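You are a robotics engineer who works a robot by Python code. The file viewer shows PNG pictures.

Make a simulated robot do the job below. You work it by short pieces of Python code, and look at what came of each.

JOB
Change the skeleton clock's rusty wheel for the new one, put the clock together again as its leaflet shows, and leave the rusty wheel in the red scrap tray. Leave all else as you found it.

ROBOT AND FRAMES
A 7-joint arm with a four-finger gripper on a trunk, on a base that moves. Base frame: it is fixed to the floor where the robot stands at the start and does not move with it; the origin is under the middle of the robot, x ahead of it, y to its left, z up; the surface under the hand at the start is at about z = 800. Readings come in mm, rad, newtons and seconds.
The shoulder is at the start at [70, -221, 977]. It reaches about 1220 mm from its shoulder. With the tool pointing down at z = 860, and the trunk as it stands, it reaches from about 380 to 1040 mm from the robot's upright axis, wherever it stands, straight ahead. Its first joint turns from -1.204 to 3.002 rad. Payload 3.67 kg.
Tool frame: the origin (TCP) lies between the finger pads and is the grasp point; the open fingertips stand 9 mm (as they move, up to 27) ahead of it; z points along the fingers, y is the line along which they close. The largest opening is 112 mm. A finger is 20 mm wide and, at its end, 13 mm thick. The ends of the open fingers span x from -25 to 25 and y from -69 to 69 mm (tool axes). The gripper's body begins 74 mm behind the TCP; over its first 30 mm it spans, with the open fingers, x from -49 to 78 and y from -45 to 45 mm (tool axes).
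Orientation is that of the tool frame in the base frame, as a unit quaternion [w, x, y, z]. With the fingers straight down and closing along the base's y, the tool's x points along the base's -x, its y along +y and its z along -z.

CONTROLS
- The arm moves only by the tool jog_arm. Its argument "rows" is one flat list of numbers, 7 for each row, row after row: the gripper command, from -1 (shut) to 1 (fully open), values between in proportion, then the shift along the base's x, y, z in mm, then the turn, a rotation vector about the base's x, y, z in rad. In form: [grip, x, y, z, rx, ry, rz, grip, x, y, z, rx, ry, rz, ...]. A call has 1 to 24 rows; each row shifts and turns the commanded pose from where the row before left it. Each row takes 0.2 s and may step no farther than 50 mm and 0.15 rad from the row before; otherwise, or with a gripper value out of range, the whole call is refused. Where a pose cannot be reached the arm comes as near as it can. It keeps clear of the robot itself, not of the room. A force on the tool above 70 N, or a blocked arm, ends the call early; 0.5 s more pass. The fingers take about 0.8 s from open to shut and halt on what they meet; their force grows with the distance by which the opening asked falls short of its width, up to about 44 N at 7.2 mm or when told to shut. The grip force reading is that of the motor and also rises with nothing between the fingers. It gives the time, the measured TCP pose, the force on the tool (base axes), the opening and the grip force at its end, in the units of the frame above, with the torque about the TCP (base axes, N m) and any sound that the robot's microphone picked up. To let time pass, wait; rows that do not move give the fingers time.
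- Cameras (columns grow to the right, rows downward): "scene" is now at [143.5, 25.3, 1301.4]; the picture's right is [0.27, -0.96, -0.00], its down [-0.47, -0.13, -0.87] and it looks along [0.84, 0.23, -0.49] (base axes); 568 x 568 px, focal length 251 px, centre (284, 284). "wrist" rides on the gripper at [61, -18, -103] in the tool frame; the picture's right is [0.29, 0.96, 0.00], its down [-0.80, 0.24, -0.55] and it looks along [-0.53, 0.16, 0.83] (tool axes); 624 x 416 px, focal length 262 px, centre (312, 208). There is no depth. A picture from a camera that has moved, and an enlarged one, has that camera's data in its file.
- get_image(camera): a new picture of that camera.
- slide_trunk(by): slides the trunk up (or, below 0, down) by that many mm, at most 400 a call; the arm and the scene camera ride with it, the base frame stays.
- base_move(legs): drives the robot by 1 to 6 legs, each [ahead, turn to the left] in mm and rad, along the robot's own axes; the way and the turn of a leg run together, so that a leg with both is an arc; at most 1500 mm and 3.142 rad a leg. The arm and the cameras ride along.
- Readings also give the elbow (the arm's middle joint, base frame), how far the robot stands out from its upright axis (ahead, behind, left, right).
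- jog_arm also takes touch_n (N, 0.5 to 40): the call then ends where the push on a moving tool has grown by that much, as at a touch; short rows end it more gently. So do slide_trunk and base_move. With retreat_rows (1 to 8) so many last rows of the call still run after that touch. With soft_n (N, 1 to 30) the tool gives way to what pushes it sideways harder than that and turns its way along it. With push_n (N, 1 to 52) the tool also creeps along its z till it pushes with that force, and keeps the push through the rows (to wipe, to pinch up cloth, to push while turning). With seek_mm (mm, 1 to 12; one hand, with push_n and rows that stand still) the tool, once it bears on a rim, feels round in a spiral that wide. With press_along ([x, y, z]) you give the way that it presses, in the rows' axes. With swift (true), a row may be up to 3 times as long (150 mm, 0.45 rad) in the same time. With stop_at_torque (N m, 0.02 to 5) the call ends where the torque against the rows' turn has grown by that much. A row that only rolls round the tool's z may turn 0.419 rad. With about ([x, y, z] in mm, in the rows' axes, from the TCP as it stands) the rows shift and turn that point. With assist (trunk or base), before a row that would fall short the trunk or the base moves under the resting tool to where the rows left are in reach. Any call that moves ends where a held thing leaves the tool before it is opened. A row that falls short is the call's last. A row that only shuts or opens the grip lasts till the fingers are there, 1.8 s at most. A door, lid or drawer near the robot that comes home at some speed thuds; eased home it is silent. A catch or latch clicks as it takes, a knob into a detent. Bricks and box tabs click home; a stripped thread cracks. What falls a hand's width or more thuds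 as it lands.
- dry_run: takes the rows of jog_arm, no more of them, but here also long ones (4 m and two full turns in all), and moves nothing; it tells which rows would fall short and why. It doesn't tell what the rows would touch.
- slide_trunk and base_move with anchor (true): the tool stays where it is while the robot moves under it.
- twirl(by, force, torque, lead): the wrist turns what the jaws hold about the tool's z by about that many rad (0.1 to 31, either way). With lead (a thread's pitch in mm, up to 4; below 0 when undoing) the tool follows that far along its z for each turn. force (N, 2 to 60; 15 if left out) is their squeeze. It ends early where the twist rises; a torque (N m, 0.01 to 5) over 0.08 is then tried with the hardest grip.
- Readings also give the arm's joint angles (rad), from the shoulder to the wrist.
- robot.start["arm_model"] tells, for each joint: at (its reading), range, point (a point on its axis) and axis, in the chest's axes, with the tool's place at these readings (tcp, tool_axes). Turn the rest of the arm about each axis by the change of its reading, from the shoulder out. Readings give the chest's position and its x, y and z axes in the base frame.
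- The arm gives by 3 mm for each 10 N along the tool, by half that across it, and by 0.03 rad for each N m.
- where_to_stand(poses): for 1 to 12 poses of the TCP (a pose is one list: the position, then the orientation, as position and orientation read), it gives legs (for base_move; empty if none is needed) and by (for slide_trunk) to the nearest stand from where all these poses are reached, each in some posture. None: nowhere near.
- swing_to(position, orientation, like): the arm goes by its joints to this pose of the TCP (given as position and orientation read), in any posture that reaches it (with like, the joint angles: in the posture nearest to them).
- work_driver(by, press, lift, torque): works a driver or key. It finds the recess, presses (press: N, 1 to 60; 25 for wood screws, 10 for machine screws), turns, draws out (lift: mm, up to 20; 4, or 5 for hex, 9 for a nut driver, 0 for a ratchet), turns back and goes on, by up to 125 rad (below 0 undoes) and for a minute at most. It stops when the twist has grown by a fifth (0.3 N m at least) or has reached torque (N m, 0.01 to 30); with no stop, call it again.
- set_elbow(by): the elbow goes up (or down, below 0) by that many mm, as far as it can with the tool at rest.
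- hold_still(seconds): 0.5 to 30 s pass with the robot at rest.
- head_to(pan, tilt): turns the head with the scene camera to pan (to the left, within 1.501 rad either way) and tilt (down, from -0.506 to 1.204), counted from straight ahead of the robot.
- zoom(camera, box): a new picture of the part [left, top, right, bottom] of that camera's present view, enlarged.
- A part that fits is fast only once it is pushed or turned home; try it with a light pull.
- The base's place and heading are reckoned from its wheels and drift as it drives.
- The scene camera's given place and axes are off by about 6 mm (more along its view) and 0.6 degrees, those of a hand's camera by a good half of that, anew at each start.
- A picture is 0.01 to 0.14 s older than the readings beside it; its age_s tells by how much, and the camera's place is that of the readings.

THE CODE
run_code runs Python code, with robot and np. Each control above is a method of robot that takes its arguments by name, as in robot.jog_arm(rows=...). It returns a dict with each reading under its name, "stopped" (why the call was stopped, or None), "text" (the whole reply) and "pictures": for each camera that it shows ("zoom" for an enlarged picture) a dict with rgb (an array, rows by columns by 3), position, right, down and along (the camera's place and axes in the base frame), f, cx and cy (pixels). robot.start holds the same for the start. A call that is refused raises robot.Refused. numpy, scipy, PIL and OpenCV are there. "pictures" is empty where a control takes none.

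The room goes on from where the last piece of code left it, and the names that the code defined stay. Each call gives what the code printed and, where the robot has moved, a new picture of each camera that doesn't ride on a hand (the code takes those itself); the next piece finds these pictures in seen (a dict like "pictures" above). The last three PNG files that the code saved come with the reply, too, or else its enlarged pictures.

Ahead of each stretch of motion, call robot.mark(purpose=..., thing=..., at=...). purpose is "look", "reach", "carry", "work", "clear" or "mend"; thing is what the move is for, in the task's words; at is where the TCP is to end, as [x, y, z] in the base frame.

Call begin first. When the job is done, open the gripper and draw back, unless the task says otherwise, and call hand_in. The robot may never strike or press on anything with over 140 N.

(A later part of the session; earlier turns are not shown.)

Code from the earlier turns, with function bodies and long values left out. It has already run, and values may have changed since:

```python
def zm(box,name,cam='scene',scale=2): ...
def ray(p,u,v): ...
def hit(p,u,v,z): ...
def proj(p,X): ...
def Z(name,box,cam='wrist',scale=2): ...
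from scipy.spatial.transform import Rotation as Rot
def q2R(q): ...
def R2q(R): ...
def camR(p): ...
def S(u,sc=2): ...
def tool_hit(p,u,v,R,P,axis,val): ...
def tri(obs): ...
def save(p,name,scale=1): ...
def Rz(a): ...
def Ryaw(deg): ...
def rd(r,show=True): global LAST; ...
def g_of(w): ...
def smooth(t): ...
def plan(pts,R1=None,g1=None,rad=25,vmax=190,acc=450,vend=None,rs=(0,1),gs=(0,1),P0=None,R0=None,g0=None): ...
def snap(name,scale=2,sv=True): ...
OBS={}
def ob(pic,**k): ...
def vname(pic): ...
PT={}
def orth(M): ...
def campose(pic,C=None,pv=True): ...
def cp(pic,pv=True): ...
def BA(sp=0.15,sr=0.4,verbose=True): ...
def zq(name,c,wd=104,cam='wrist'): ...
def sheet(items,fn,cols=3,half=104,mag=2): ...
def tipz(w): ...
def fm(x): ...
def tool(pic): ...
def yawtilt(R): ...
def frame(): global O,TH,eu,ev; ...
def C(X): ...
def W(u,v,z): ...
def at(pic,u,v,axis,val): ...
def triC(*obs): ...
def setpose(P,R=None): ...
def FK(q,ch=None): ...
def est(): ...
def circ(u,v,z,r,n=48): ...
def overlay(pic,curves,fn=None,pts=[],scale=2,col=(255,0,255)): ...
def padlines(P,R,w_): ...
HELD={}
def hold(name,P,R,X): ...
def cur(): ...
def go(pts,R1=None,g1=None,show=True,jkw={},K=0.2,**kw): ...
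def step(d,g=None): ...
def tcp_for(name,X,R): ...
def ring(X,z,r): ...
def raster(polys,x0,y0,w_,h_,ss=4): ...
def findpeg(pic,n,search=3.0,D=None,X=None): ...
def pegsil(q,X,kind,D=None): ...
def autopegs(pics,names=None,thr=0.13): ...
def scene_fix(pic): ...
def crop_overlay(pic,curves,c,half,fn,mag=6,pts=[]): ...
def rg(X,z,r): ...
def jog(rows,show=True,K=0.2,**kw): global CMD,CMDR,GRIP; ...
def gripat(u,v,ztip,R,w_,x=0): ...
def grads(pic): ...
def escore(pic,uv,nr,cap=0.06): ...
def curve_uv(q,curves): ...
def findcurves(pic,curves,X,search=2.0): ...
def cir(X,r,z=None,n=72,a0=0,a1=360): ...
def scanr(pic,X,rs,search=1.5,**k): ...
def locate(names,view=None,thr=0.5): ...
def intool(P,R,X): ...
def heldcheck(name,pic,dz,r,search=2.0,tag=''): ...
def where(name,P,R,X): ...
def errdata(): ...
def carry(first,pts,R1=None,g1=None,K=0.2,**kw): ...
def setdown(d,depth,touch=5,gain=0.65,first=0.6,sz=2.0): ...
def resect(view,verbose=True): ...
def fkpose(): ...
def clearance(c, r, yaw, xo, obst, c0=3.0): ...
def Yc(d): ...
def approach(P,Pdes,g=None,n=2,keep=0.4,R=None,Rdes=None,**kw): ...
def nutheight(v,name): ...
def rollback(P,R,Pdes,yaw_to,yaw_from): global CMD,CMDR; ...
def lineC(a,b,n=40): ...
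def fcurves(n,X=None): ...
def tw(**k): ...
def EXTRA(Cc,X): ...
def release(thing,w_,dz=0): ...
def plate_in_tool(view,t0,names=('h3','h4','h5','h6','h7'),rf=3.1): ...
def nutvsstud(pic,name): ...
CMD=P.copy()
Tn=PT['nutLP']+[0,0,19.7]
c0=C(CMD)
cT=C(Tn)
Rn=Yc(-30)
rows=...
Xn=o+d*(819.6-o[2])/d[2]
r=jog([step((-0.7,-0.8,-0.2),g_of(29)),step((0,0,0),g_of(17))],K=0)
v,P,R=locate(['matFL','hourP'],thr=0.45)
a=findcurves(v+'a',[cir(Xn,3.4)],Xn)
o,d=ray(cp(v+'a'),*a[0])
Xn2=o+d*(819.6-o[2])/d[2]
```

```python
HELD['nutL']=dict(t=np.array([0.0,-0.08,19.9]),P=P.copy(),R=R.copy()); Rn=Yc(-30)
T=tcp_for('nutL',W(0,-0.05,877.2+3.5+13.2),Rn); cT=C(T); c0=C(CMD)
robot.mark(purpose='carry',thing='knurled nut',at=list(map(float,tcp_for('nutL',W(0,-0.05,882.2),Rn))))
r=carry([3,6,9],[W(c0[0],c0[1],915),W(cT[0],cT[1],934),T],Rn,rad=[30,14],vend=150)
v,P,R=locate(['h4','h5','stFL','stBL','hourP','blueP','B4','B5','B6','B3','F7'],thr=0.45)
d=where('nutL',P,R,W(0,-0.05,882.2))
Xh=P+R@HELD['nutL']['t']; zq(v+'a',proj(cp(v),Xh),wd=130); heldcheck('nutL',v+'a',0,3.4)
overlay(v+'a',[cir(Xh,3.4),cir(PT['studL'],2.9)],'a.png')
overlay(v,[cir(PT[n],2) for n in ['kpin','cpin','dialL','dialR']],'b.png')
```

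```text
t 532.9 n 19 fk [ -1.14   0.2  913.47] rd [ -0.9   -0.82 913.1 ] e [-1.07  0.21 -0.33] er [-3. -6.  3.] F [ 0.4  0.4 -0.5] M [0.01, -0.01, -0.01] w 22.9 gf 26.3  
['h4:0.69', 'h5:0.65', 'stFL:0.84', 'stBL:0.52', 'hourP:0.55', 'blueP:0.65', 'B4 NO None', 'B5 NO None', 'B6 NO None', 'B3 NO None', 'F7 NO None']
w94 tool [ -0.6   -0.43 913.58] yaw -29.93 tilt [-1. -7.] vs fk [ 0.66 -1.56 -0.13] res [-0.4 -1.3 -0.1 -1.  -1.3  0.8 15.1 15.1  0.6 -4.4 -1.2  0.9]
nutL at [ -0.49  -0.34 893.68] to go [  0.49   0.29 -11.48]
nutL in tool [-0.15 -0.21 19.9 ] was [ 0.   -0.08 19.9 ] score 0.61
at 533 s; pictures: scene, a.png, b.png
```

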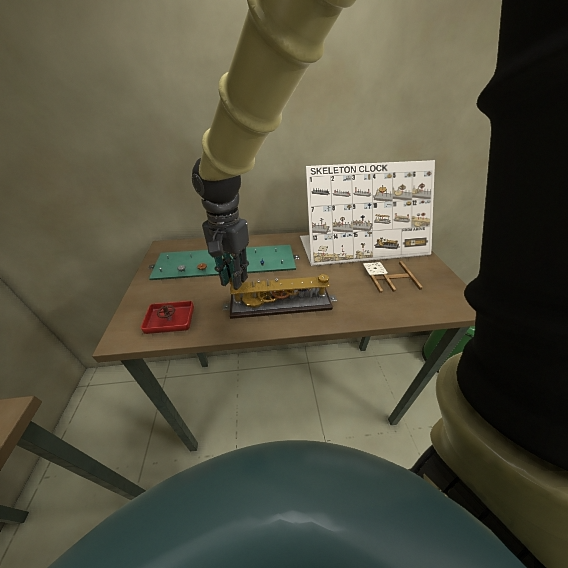

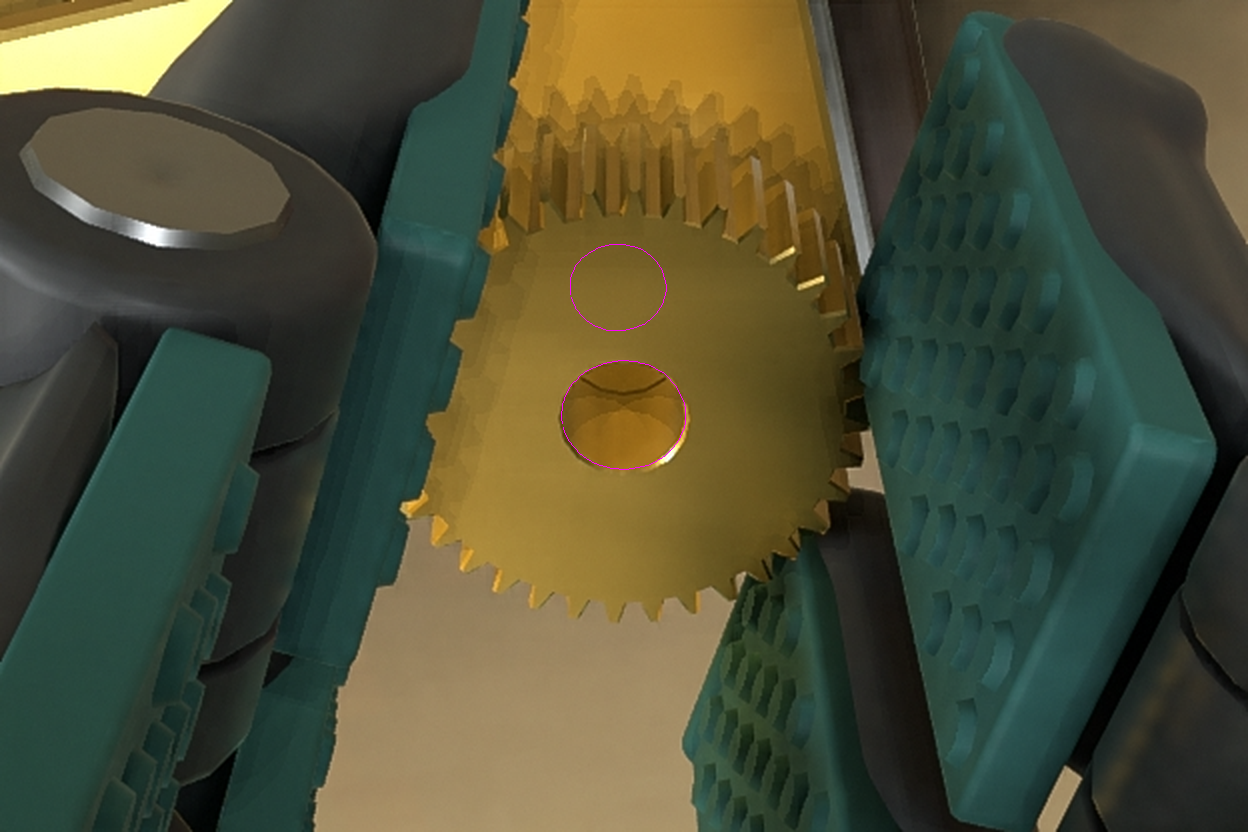

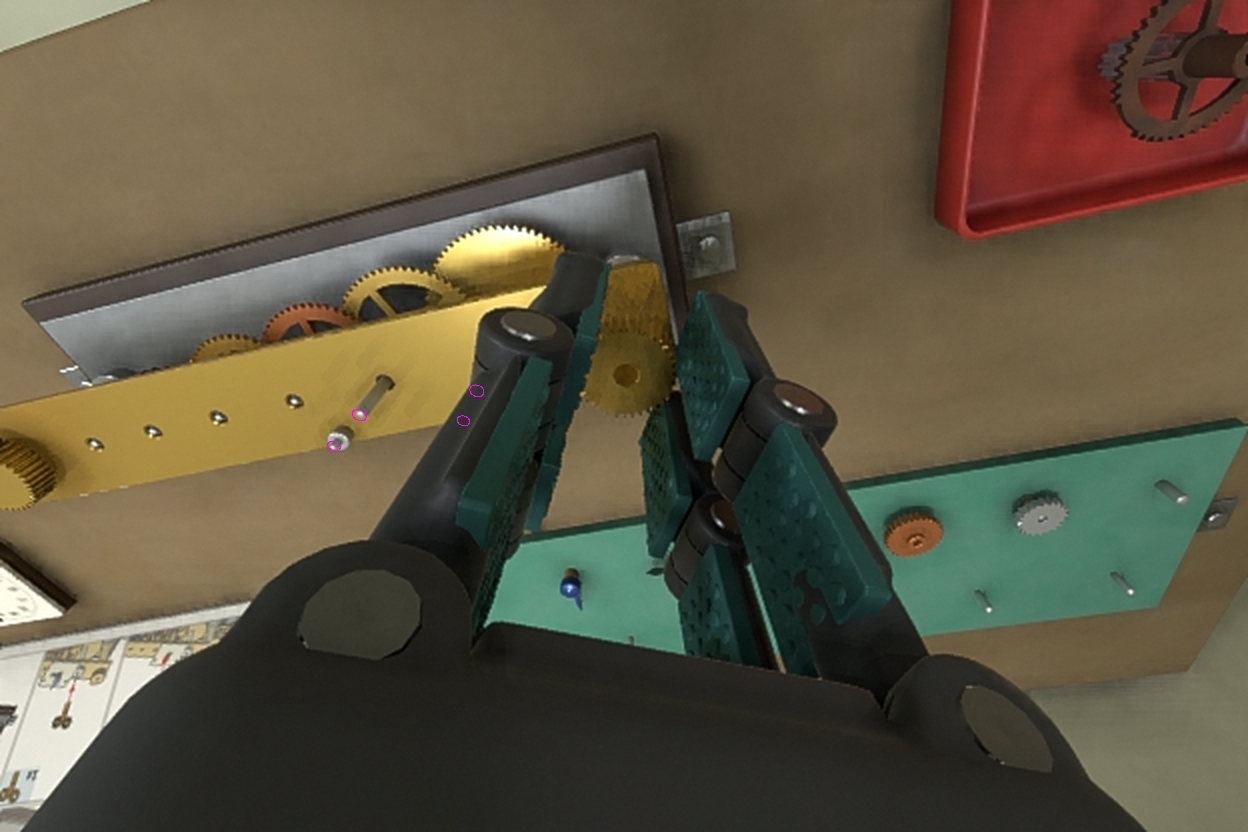

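```python
OBS.pop(v+'stBL',None)
v,P,R=locate(['h6','h7','F1','B2','matFL'],view=v,thr=0.45)
d=where('nutL',P,R,W(0,-0.05,882.2))
rv=Rot.from_matrix(Rn@R.T).as_rotvec()*0.5; rv[2]=0
rows=[step((d[0]*0.6,d[1]*0.6,-0.8))]+[step((0,0,-1.7))]*8; rows[0][4:7]=list(rv)
r=jog(rows,K=0,touch_n=5)
v,P,R=locate(['h4','h5','h6','h7','stFL','hourP','blueP','F1','B2','matFL'],thr=0.45)
d=where('nutL',P,R,W(0,-0.05,882.2))
Xh=P+R@HELD['nutL']['t']; zq(v+'a',proj(cp(v),Xh),wd=130); heldcheck('nutL',v+'a',0,3.4)
overlay(v+'a',[cir(Xh,3.4),cir(PT['studL'],2.9)],'a.png')
```

```text
['h6:0.63', 'h7:0.54', 'F1:0.07', 'B2:0.05']
w94 tool [ -0.56  -0.55 913.36] yaw -29.9 tilt [-2. -6.] vs fk [ 0.7  -1.68 -0.34] res [-0.2 -0.2  0.1 -0.1  0.   2.4  1.6 -1.4 -1.2  2.8  0.  -0.4 -0.2 -0.8  0.2  0.1 -0.4 -1.1]
nutL at [ -0.43  -0.47 893.46] to go [  0.43   0.42 -11.26]
t 535.2 n 9 fk [ -0.09   0.79 902.47] rd [ -0.05   0.06 902.5 ] e [-0.07  0.51  0.  ] er [-1. -6.  1.] F [-2.  -1.5 -0.5] M [0.06, 0.0, 0.02] w 22.9 gf 26.2 stopped in row 9 (touch) 
['h4:0.68', 'h5:0.65', 'h6:0.64', 'h7:0.57', 'stFL:0.84', 'hourP:0.53', 'blueP:0.65', 'F1:0.08', 'B2:0.05']
w95 tool [ -0.26  -0.25 902.32] yaw -29.86 tilt [ 0. -5.] vs fk [-0.25 -1.69  0.  ] res [-0.  -0.4  0.2 -0.4  0.  -0.2 -0.3 -0.6 -0.4  2.6  2.1 -1.8 -0.9  3.6  0.3  0.2 -0.4 -1. ]
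nutL at [ -0.18  -0.19 882.42] to go [ 0.18  0.14 -0.22]
nutL in tool [ 0.11 -0.27 19.9 ] was [ 0.   -0.08 19.9 ] score 0.69
at 535 s; pictures: scene, a.png
```

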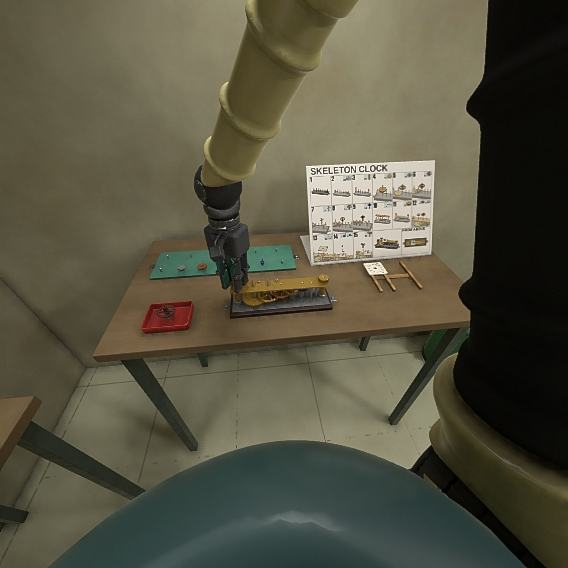

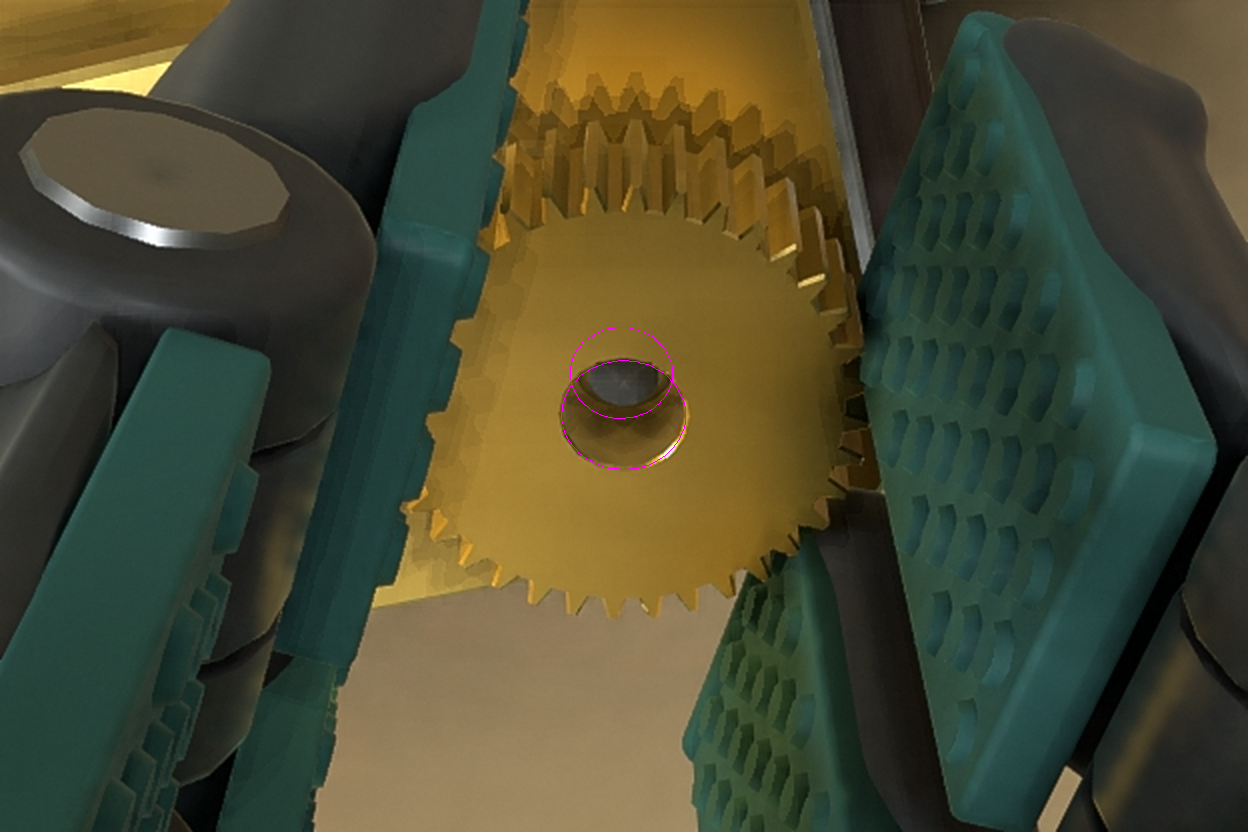

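```python
robot.mark(purpose='work',thing='knurled nut',at=list(map(float,W(0,-0.05,897.6))))
rt3=tw(by=31,force=20,torque=0.3,lead=1)
v,P,R=locate(['h4','h5','h6','h7','stFL','hourP','blueP','F1','B2','matFL'],thr=0.52)
zn=nutheight(v,'nutL'); print(nutvsstud(v+'nut','nutL'))
overlay(v+'nut',[cir(W(0,-0.05,zn),3.45)],'a.png')
overlay(v,[cir(PT[n],2) for n in ['kpin','cpin','dialL','dialR']],'b.png')
```

```text
{'stopped': None, 'time_s': 594.5, 'position': [651.7, 168.2, 898.8], 'orientation': [-0.006, 0.592, 0.806, 0.006], 'wrist_force': [-0.6, 0.2, 0.6], 'mean force': [-0.45, 0.09, -0.48], 'moment': [0.03, -0.01, 0.01], 'grip_width': 35.4, 'grip_force': 0.1, 'joint angles': [2.833, -0.178, 0.148, 2.093, 0.213, -0.717, 1.714], 'elbow': [350.3, 3.9, 1456.2], 'fingers rolled': 16.581, 'strokes': 6}
['h4:0.7', 'h5 NO 0.21', 'h6 NO 0.05', 'h7 NO 0.03', 'stFL:0.73', 'blueP NO 0.04']
w96 tool [ -0.44  -0.25 898.76] yaw -81.22 tilt [20.  1.] vs fk [ 0.07 -0.96 -0.52] res [-0.7 -0.4  0.5  0.1]
nut top [(0.54, 879.6), (0.54, 879.8), (0.53, 879.3)]
(np.float64(879.15), 0.54, 0.82, 0.16)
at 595 s; pictures: scene, a.png, b.png
```

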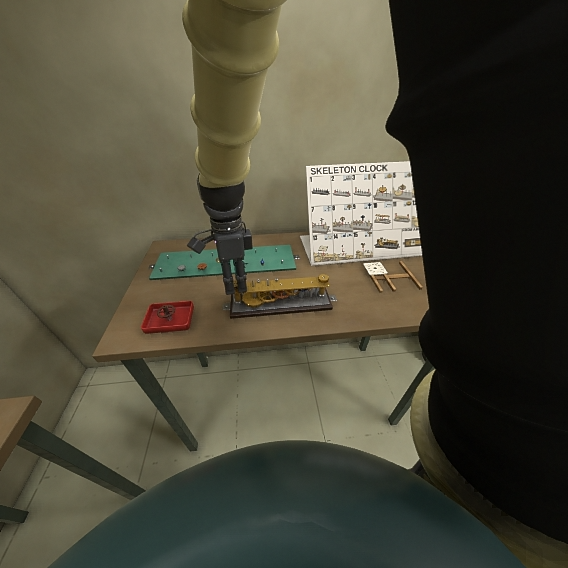

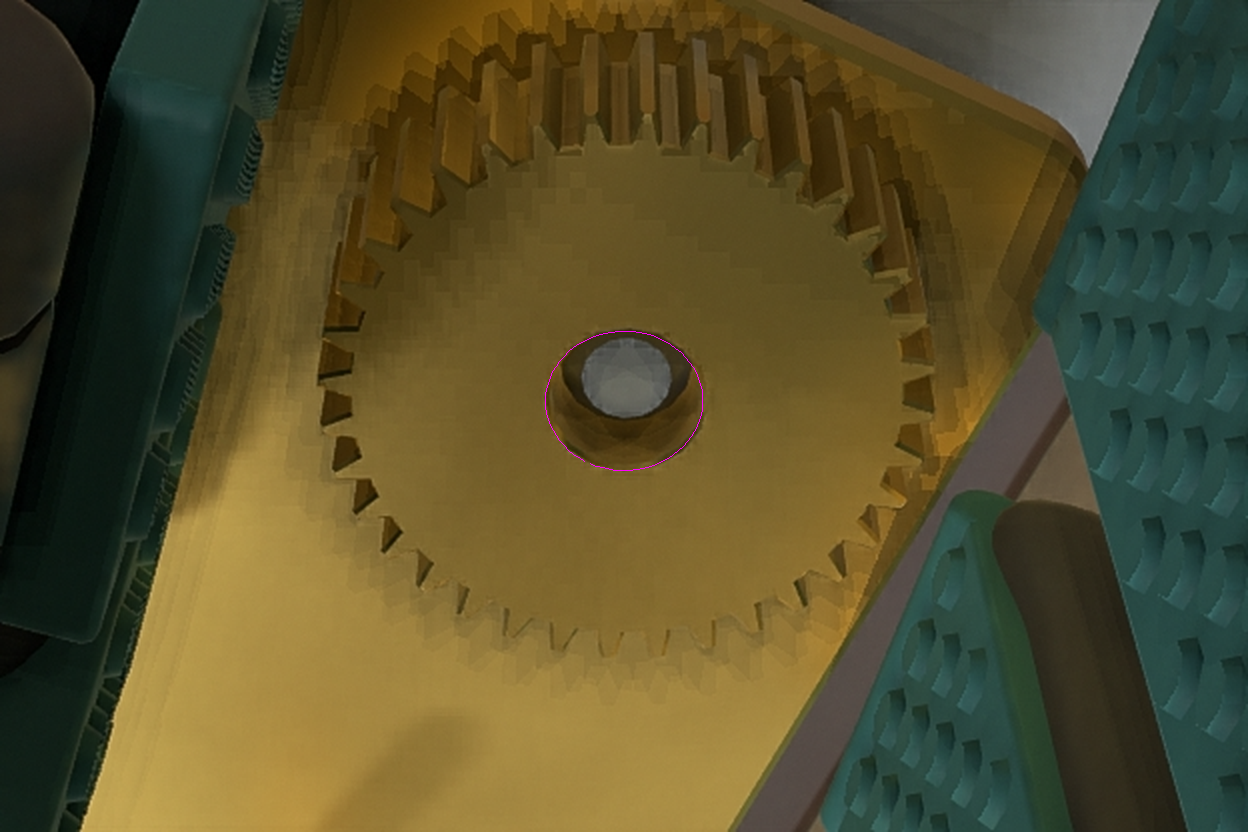

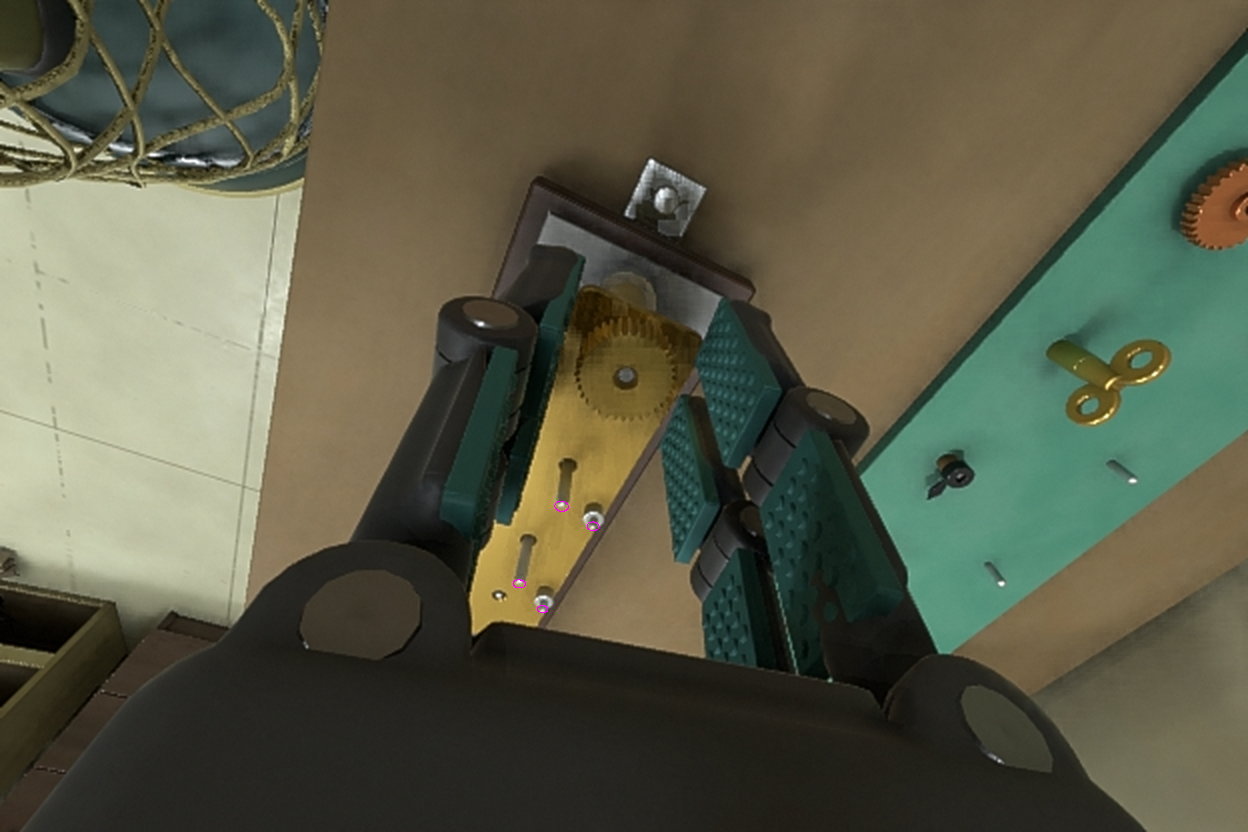

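```python
CMD=P.copy(); CMDR=R.copy(); GRIP=g_of(35.4)
rv=Rot.from_matrix(Yc(-81.2)@R.T).as_rotvec()
dd=W(0,-0.05,899.2)-P
r=jog([[GRIP,*(dd*0.7),*(rv*0.85)]],K=0)
rt4=tw(by=18,force=20,torque=0.3,lead=1)
v,P,R=locate(['h4','h5','h6','h7','stFL','hourP','blueP','F1','B2','B4','B5','matFL'],thr=0.55)
zn=nutheight(v,'nutL'); print(nutvsstud(v+'nut','nutL'))
overlay(v+'nut',[cir(W(0,-0.05,877.9),3.45)],'a.png')
overlay(v,[cir(PT[n],2) for n in ['kpin','cpin','dialL','dialR']],'b.png')
```

```text
t 595.1 n 1 fk [  0.16   0.42 899.9 ] rd [  0.99   0.31 899.3 ] e [0.29 0.53 0.83] er [-1.  3.  1.] F [-1.4 -0.9 -0.7] M [-0.03, -0.02, -0.01] w 35.4 gf 0.1  
{'stopped': 'the twist at the wrist rose to the torque asked for', 'time_s': 638.4, 'position': [653.0, 168.2, 896.4], 'orientation': [-0.007, -0.049, 0.999, -0.002], 'wrist_force': [-0.1, 0.1, 0.7], 'mean force': [-0.15, -0.05, 0.02], 'moment': [0.02, -0.02, -0.01], 'grip_width': 35.4, 'grip_force': 0.1, 'joint angles': [2.759, 0.08, 0.328, 2.08, -0.274, -0.75, 0.798], 'elbow': [431.1, -96.7, 1451.2], 'fingers rolled': 8.482, 'strokes': 5}
['h4:0.65', 'h5:0.64', 'stFL:0.82', 'hourP NO 0.06', 'blueP NO 0.07', 'F1 NO None', 'B2 NO None', 'B4 NO None', 'B5 NO None', 'matFL:0.71']
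w97 tool [  0.1    0.57 897.33] yaw -3.08 tilt [-3. 14.] vs fk [ 0.5  -1.28 -0.62] res [-0.3 -0.6 -0.1 -0.   0.7  0.8 -0.3 -0.5]
nut top [(0.59, 878.1), (0.58, 877.7), (0.58, 877.8)]
(np.float64(877.63), 0.61, 0.82, 0.15)
at 638 s; pictures: scene, a.png, b.png
```

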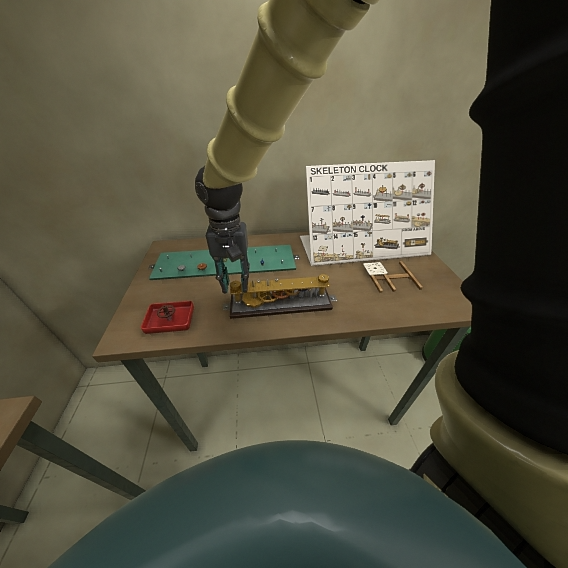

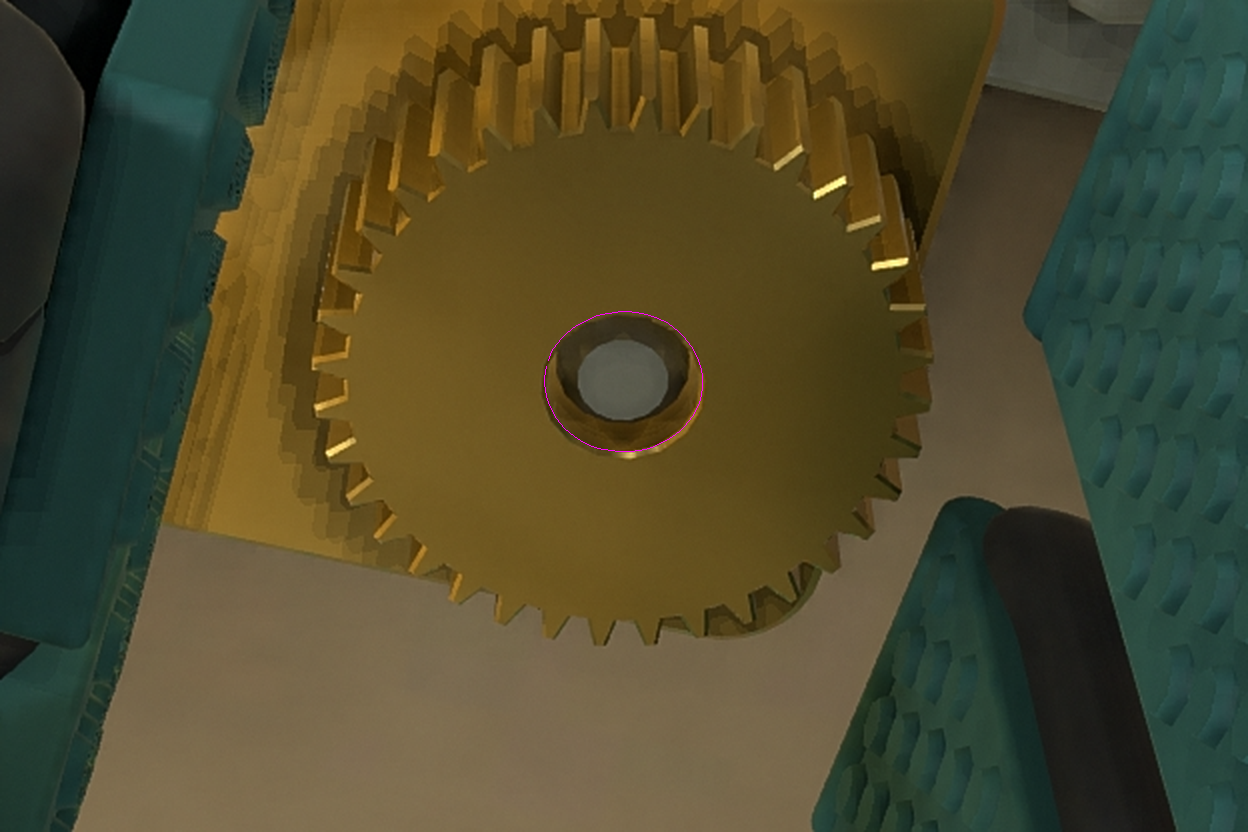

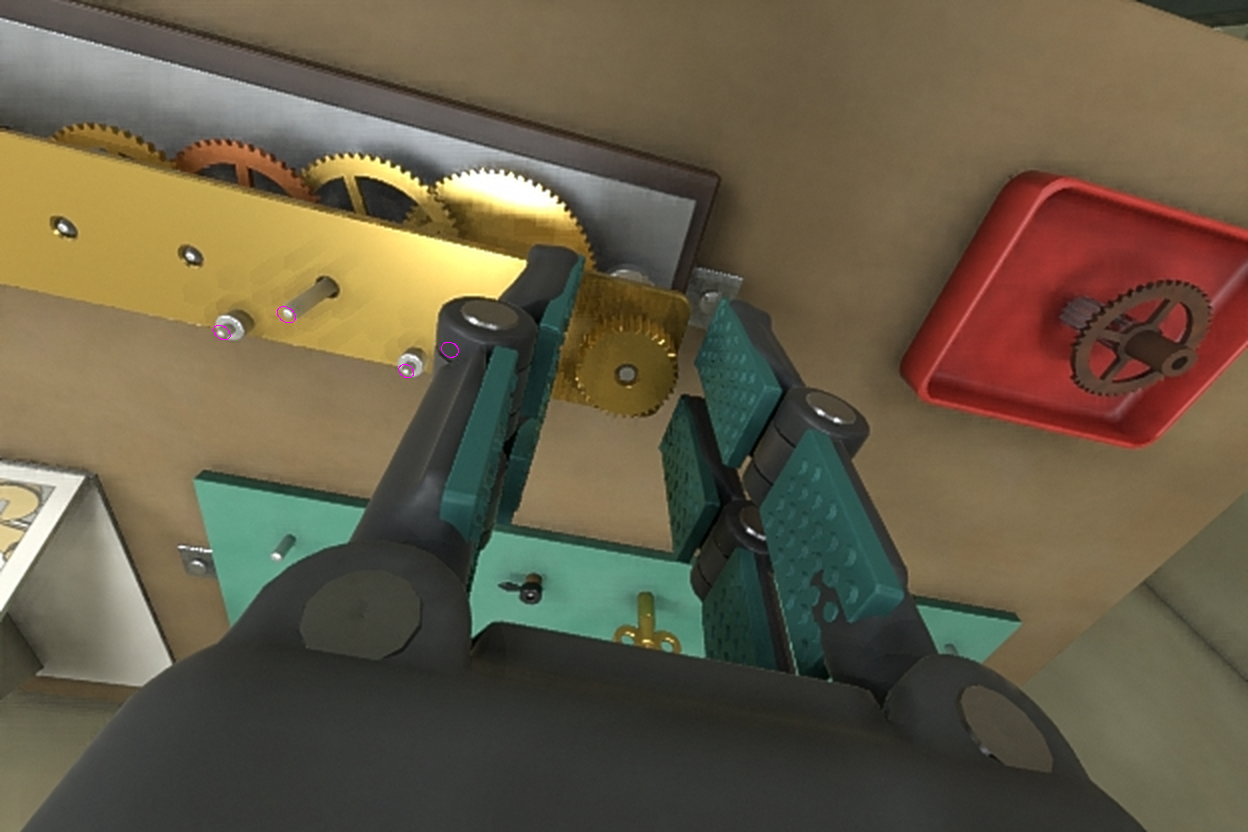

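```python
CMD=P.copy(); CMDR=R.copy(); GRIP=g_of(35.4)
Rn=Yc(-30); Xr=np.r_[PT['ratP'][:2],814.4]
Tr=Xr-Rn@np.array([17.0,0,29.6]); c0=C(CMD); cT=C(Tr); print(cT, C(PT['ratP']))
rows=[step((0,0,4)),step((0,0,10))]+plan([W(c0[0],c0[1],925),W(cT[0],cT[1],912),Tr+[0,0,9]],Rn,g_of(30),rad=[14,32],P0=CMD+[0,0,14],rs=(0.05,0.8),gs=(0.15,0.6),vend=200)
robot.mark(purpose='reach',thing='ratchet',at=list(map(float,Tr)))
r=jog(rows)
v,P,R=locate(['F1','B2','B3','matFL','hourP'],thr=0.45)
zq(v+'a',proj(cp(v),PT['ratP']),wd=150)
def measure(pic,X,cs,search=2.0):
    a=findcurves(pic,[cir(X,r_,X[2]+dz_) for r_,dz_ in cs],X,search); o,d=ray(cp(pic),*a[0]); Y=o+d*(X[2]-o[2])/d[2]; return Y,a[1]
Xn,sc=measure(v+'a',PT['ratP'],[(2.45,0)]); print(sc,C(Xn),intool(P,R,Xn))
overlay(v+'a',[cir(Xn,2.45),cir(Xn,11.3)]+padlines(P,R,30),'a.png')
```

```text
[-170.92  184.72  844.  ] [-179.42  170.    818.38]
t 642.0 n 16 fk [-171.98  185.44  854.56] rd [-171.86  185.98  854.8 ] e [-1.06  0.72  1.56] er [-4. -2.  1.] F [-0.5 -0.6  0.4] M [0.0, -0.02, 0.03] w 30.6 gf 0.0  
['F1:0.01', 'B2 NO 0.24', 'B3 NO None', 'matFL:0.59', 'hourP:0.61']
w98 tool [-172.15  185.49  854.49] yaw -30.07 tilt [-3. -4.] vs fk [-0.18  0.67  0.31] res [ 5.2 -0.7 -1.4  1.5 -0.7 -0.6]
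0.39826833793759125 [-179.13  170.28  818.38] [16.83 -1.54 36.04]
at 642 s; pictures: scene, a.png
```

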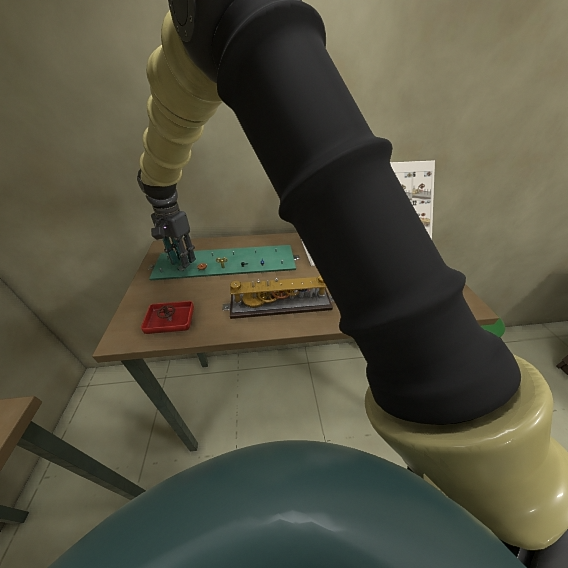

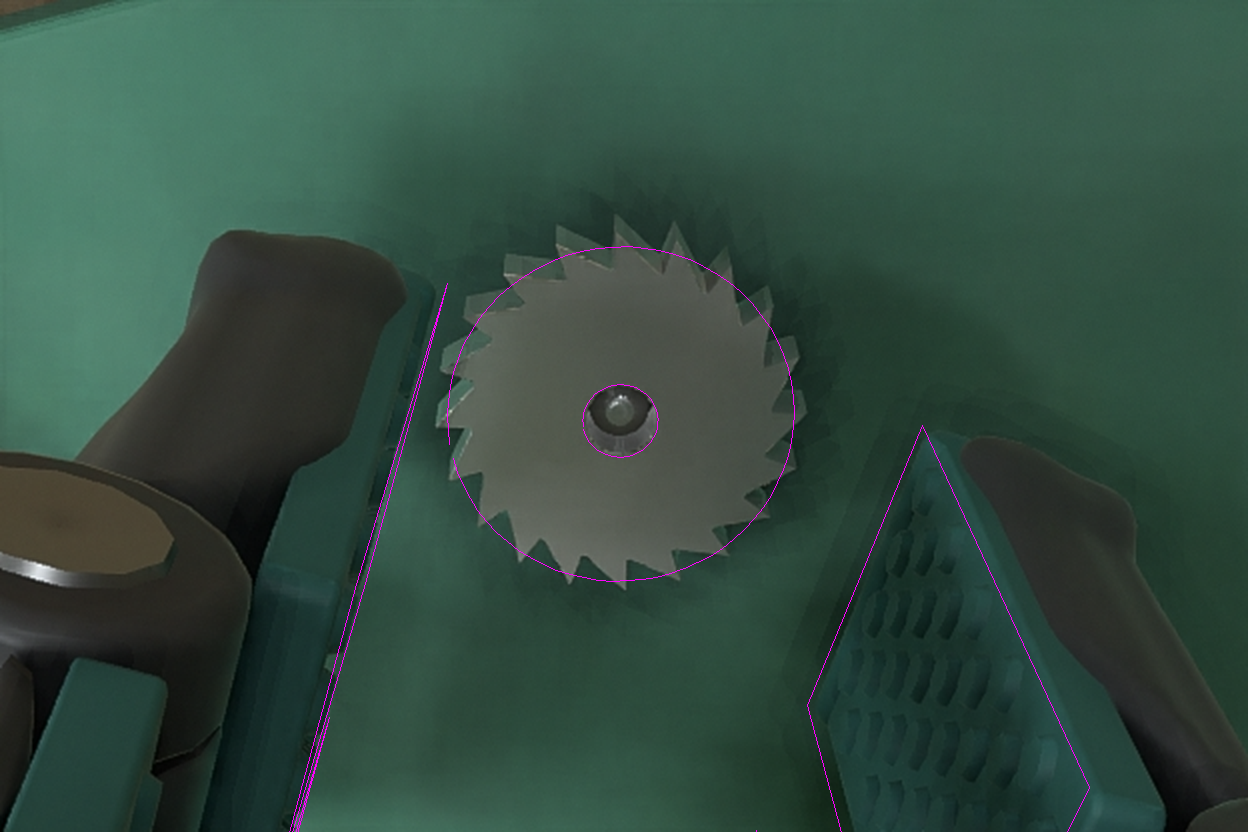

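```python
Tr=Xn-Rn@np.array([16.8,0,25.3])
r=approach(P,Tr,g_of(30),n=3,keep=0.5,R=R,Rdes=Rn)
v,P,R=locate(['F1','B2','matFL','hourP'],thr=0.45)
zq(v+'a',proj(cp(v),Xn),wd=150)
Xn2,sc=measure(v+'a',Xn,[(2.45,0)]); print(sc,C(Xn2),intool(P,R,Xn2))
overlay(v+'a',[cir(Xn2,2.45),cir(Xn2,12)]+padlines(P,R,30),'a.png')
```

```text
t 643.1 n 3 fk [-170.64  184.19  842.8 ] rd [-170.48  183.75  842.5 ] e [-0.42 -0.32 -0.28] er [-4.  2. -2.] F [ 0.2 -1.6  0.1] M [-0.04, 0.0, 0.0] w 30.6 gf 0.1  
['F1:0.02', 'B2 NO 0.29', 'matFL:0.56', 'hourP:0.6']
w99 tool [-171.09  184.1   842.61] yaw -30.07 tilt [-2.  4.] vs fk [-0.42 -0.46 -0.36] res [ 5.7 -0.9 -1.8  1.1 -0.5 -0.2]
0.4024285169983115 [-179.13  170.36  818.38] [15.84  0.15 24.29]
at 643 s; pictures: scene, a.png
```

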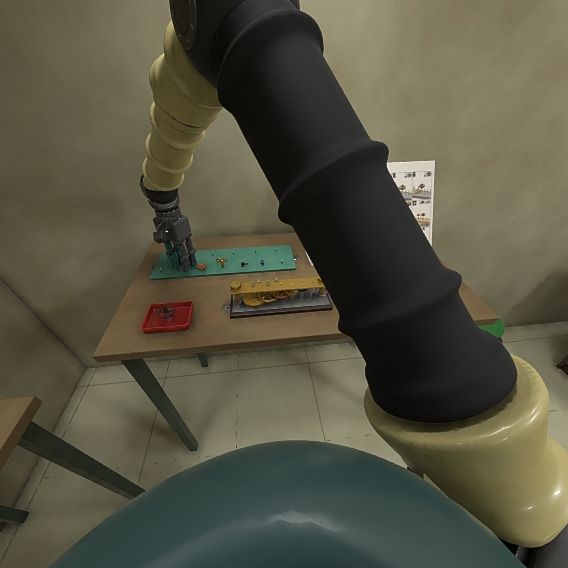

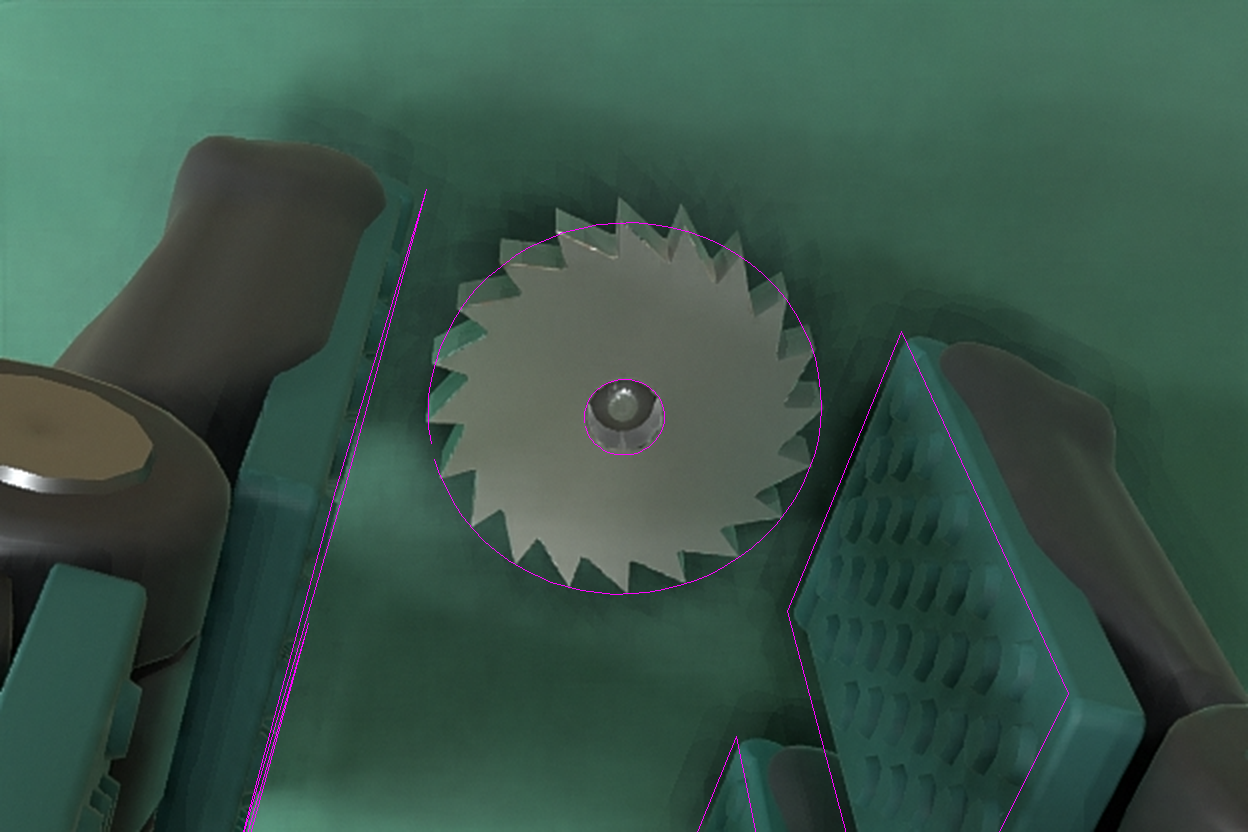

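```python
r=jog([step((0.2,0.4,0.9),g_of(26)),step((0,0,0),g_of(16))],K=0)
v,P,R=locate(['F1','B2','matFL','hourP'],thr=0.45)
zq(v+'a',proj(cp(v),Xn),wd=110)
Xn2,sc=measure(v+'a',Xn,[(2.45,0)]); print(sc,C(Xn2),intool(P,R,Xn2))
overlay(v+'a',[cir(Xn2,2.45),cir(Xn2,12)]+padlines(P,R,21.3),'a.png')
```

```text
t 644.2 n 2 fk [-170.84  184.73  844.23] rd [-171.09  185.05  845.1 ] e [-0.82 -0.18  0.24] er [-6.  4.  0.] F [-0.7 -0.1 -0.5] M [0.03, 0.01, -0.01] w 21.3 gf 25.9  
['F1:0.01', 'B2 NO 0.2', 'matFL:0.57', 'hourP:0.6']
w100 tool [-171.15  184.68  843.74] yaw -30.04 tilt [-3.  6.] vs fk [-0.69  0.34  0.52] res [ 5.8 -0.6 -1.5  1.5 -0.6 -0.9]
0.40585383111240564 [-179.07  170.55  818.38] [16.08 -0.08 25.44]
at 644 s; pictures: scene, a.png
```

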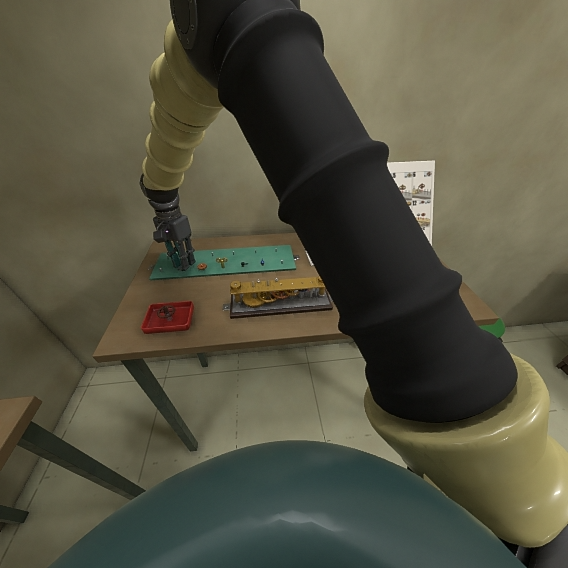

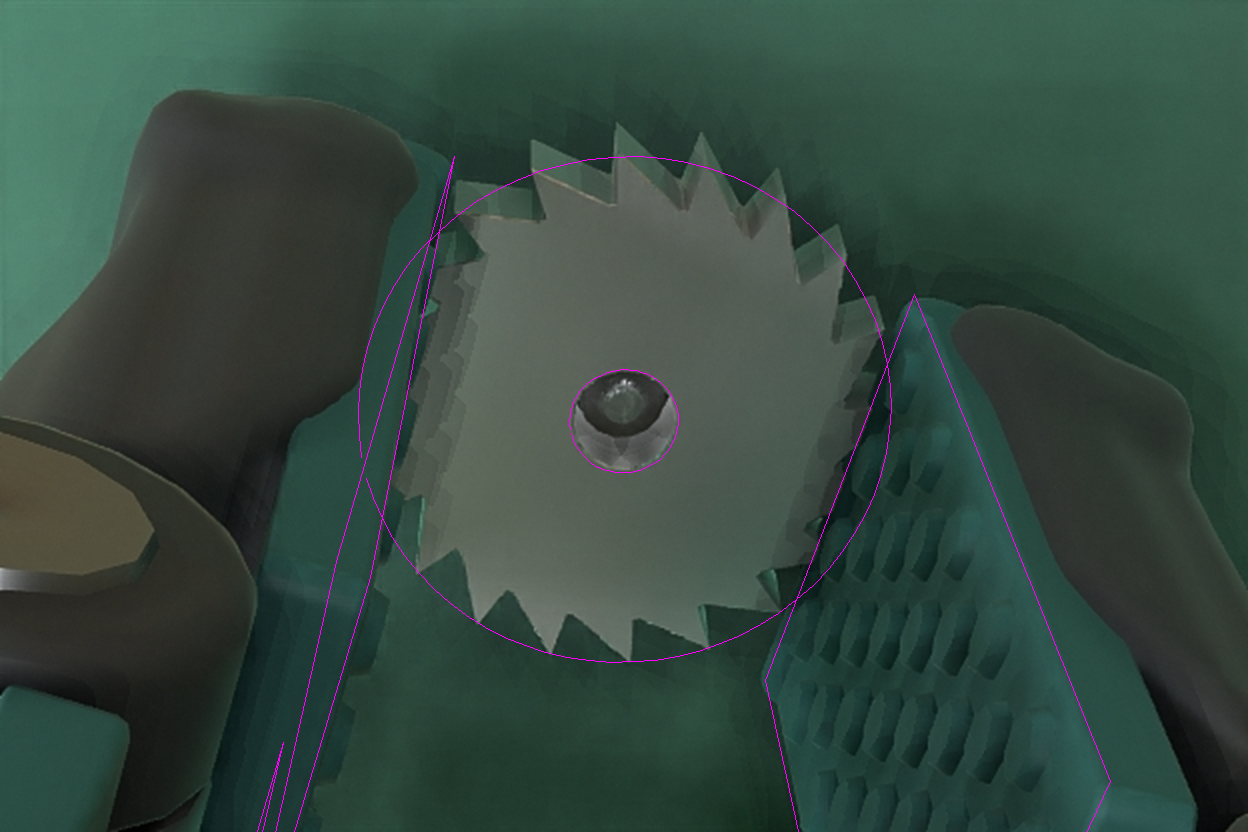

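```python
HELD['rat']=dict(t=np.array([16.08,-0.08,29.65]),P=P.copy(),R=R.copy())
T=tcp_for('rat',W(44,0,888.2),Rn); cT=C(T); c0=C(CMD)
robot.mark(purpose='carry',thing='ratchet',at=list(map(float,tcp_for('rat',W(44,0,865.1),Rn))))
r=carry([2,5,9],[W(c0[0],c0[1],918),W(cT[0],cT[1],938),T],Rn,rad=[30,14],vend=150)
v,P,R=locate(['h4','h5','h6','h7','nutL','nutR','stFL','stFR','hourP','F1','F2','F7'],thr=0.52)
d=where('rat',P,R,W(44,0,865.1))
Xh=P+R@(HELD['rat']['t']-[0,0,4.2]); zq(v+'a',proj(cp(v),Xh),wd=130); heldcheck('rat',v+'a',4.2,2.45)
overlay(v+'a',[cir(Xh,2.45),cir(PT['kpin'],1),[PT['kpin'],PT['kpin']-[0,0,19.6]]],'a.png')
overlay(v,[cir(PT[n],2) for n in ['kpin','cpin','dialL','dialR']],'b.png')
```

```text
t 648.3 n 19 fk [ 52.34  13.95 917.5 ] rd [ 53.32  13.93 917.6 ] e [ 0.37 -0.02 -0.35] er [-1.  4.  3.] F [-0.   0.5 -0.2] M [-0.02, -0.02, 0.02] w 21.3 gf 25.7  
['h4:0.8', 'h5:0.73', 'h6:0.68', 'h7:0.66', 'nutL:0.6', 'nutR:0.68', 'stFL:0.78', 'stFR:0.84', 'hourP:0.54', 'F2:0.02', 'F7 NO 0.21']
w101 tool [ 52.18  13.36 918.12] yaw -29.91 tilt [1. 5.] vs fk [ 0.7  -0.53  0.85] res [-0.3 -0.1  0.1 -0.2 -0.6 -0.3 -0.4 -0.3 -1.   0.7 -0.9 -0.   3.2  1.7  0.8  0.1  3.4 -1.  -1.1 -0.7]
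rat at [ 44.19  -0.76 888.54] to go [ -0.19   0.76 -23.44]
rat in tool [16.07 -0.12 29.65] was [16.08 -0.08 29.65] score 0.43
at 648 s; pictures: scene, a.png, b.png
```

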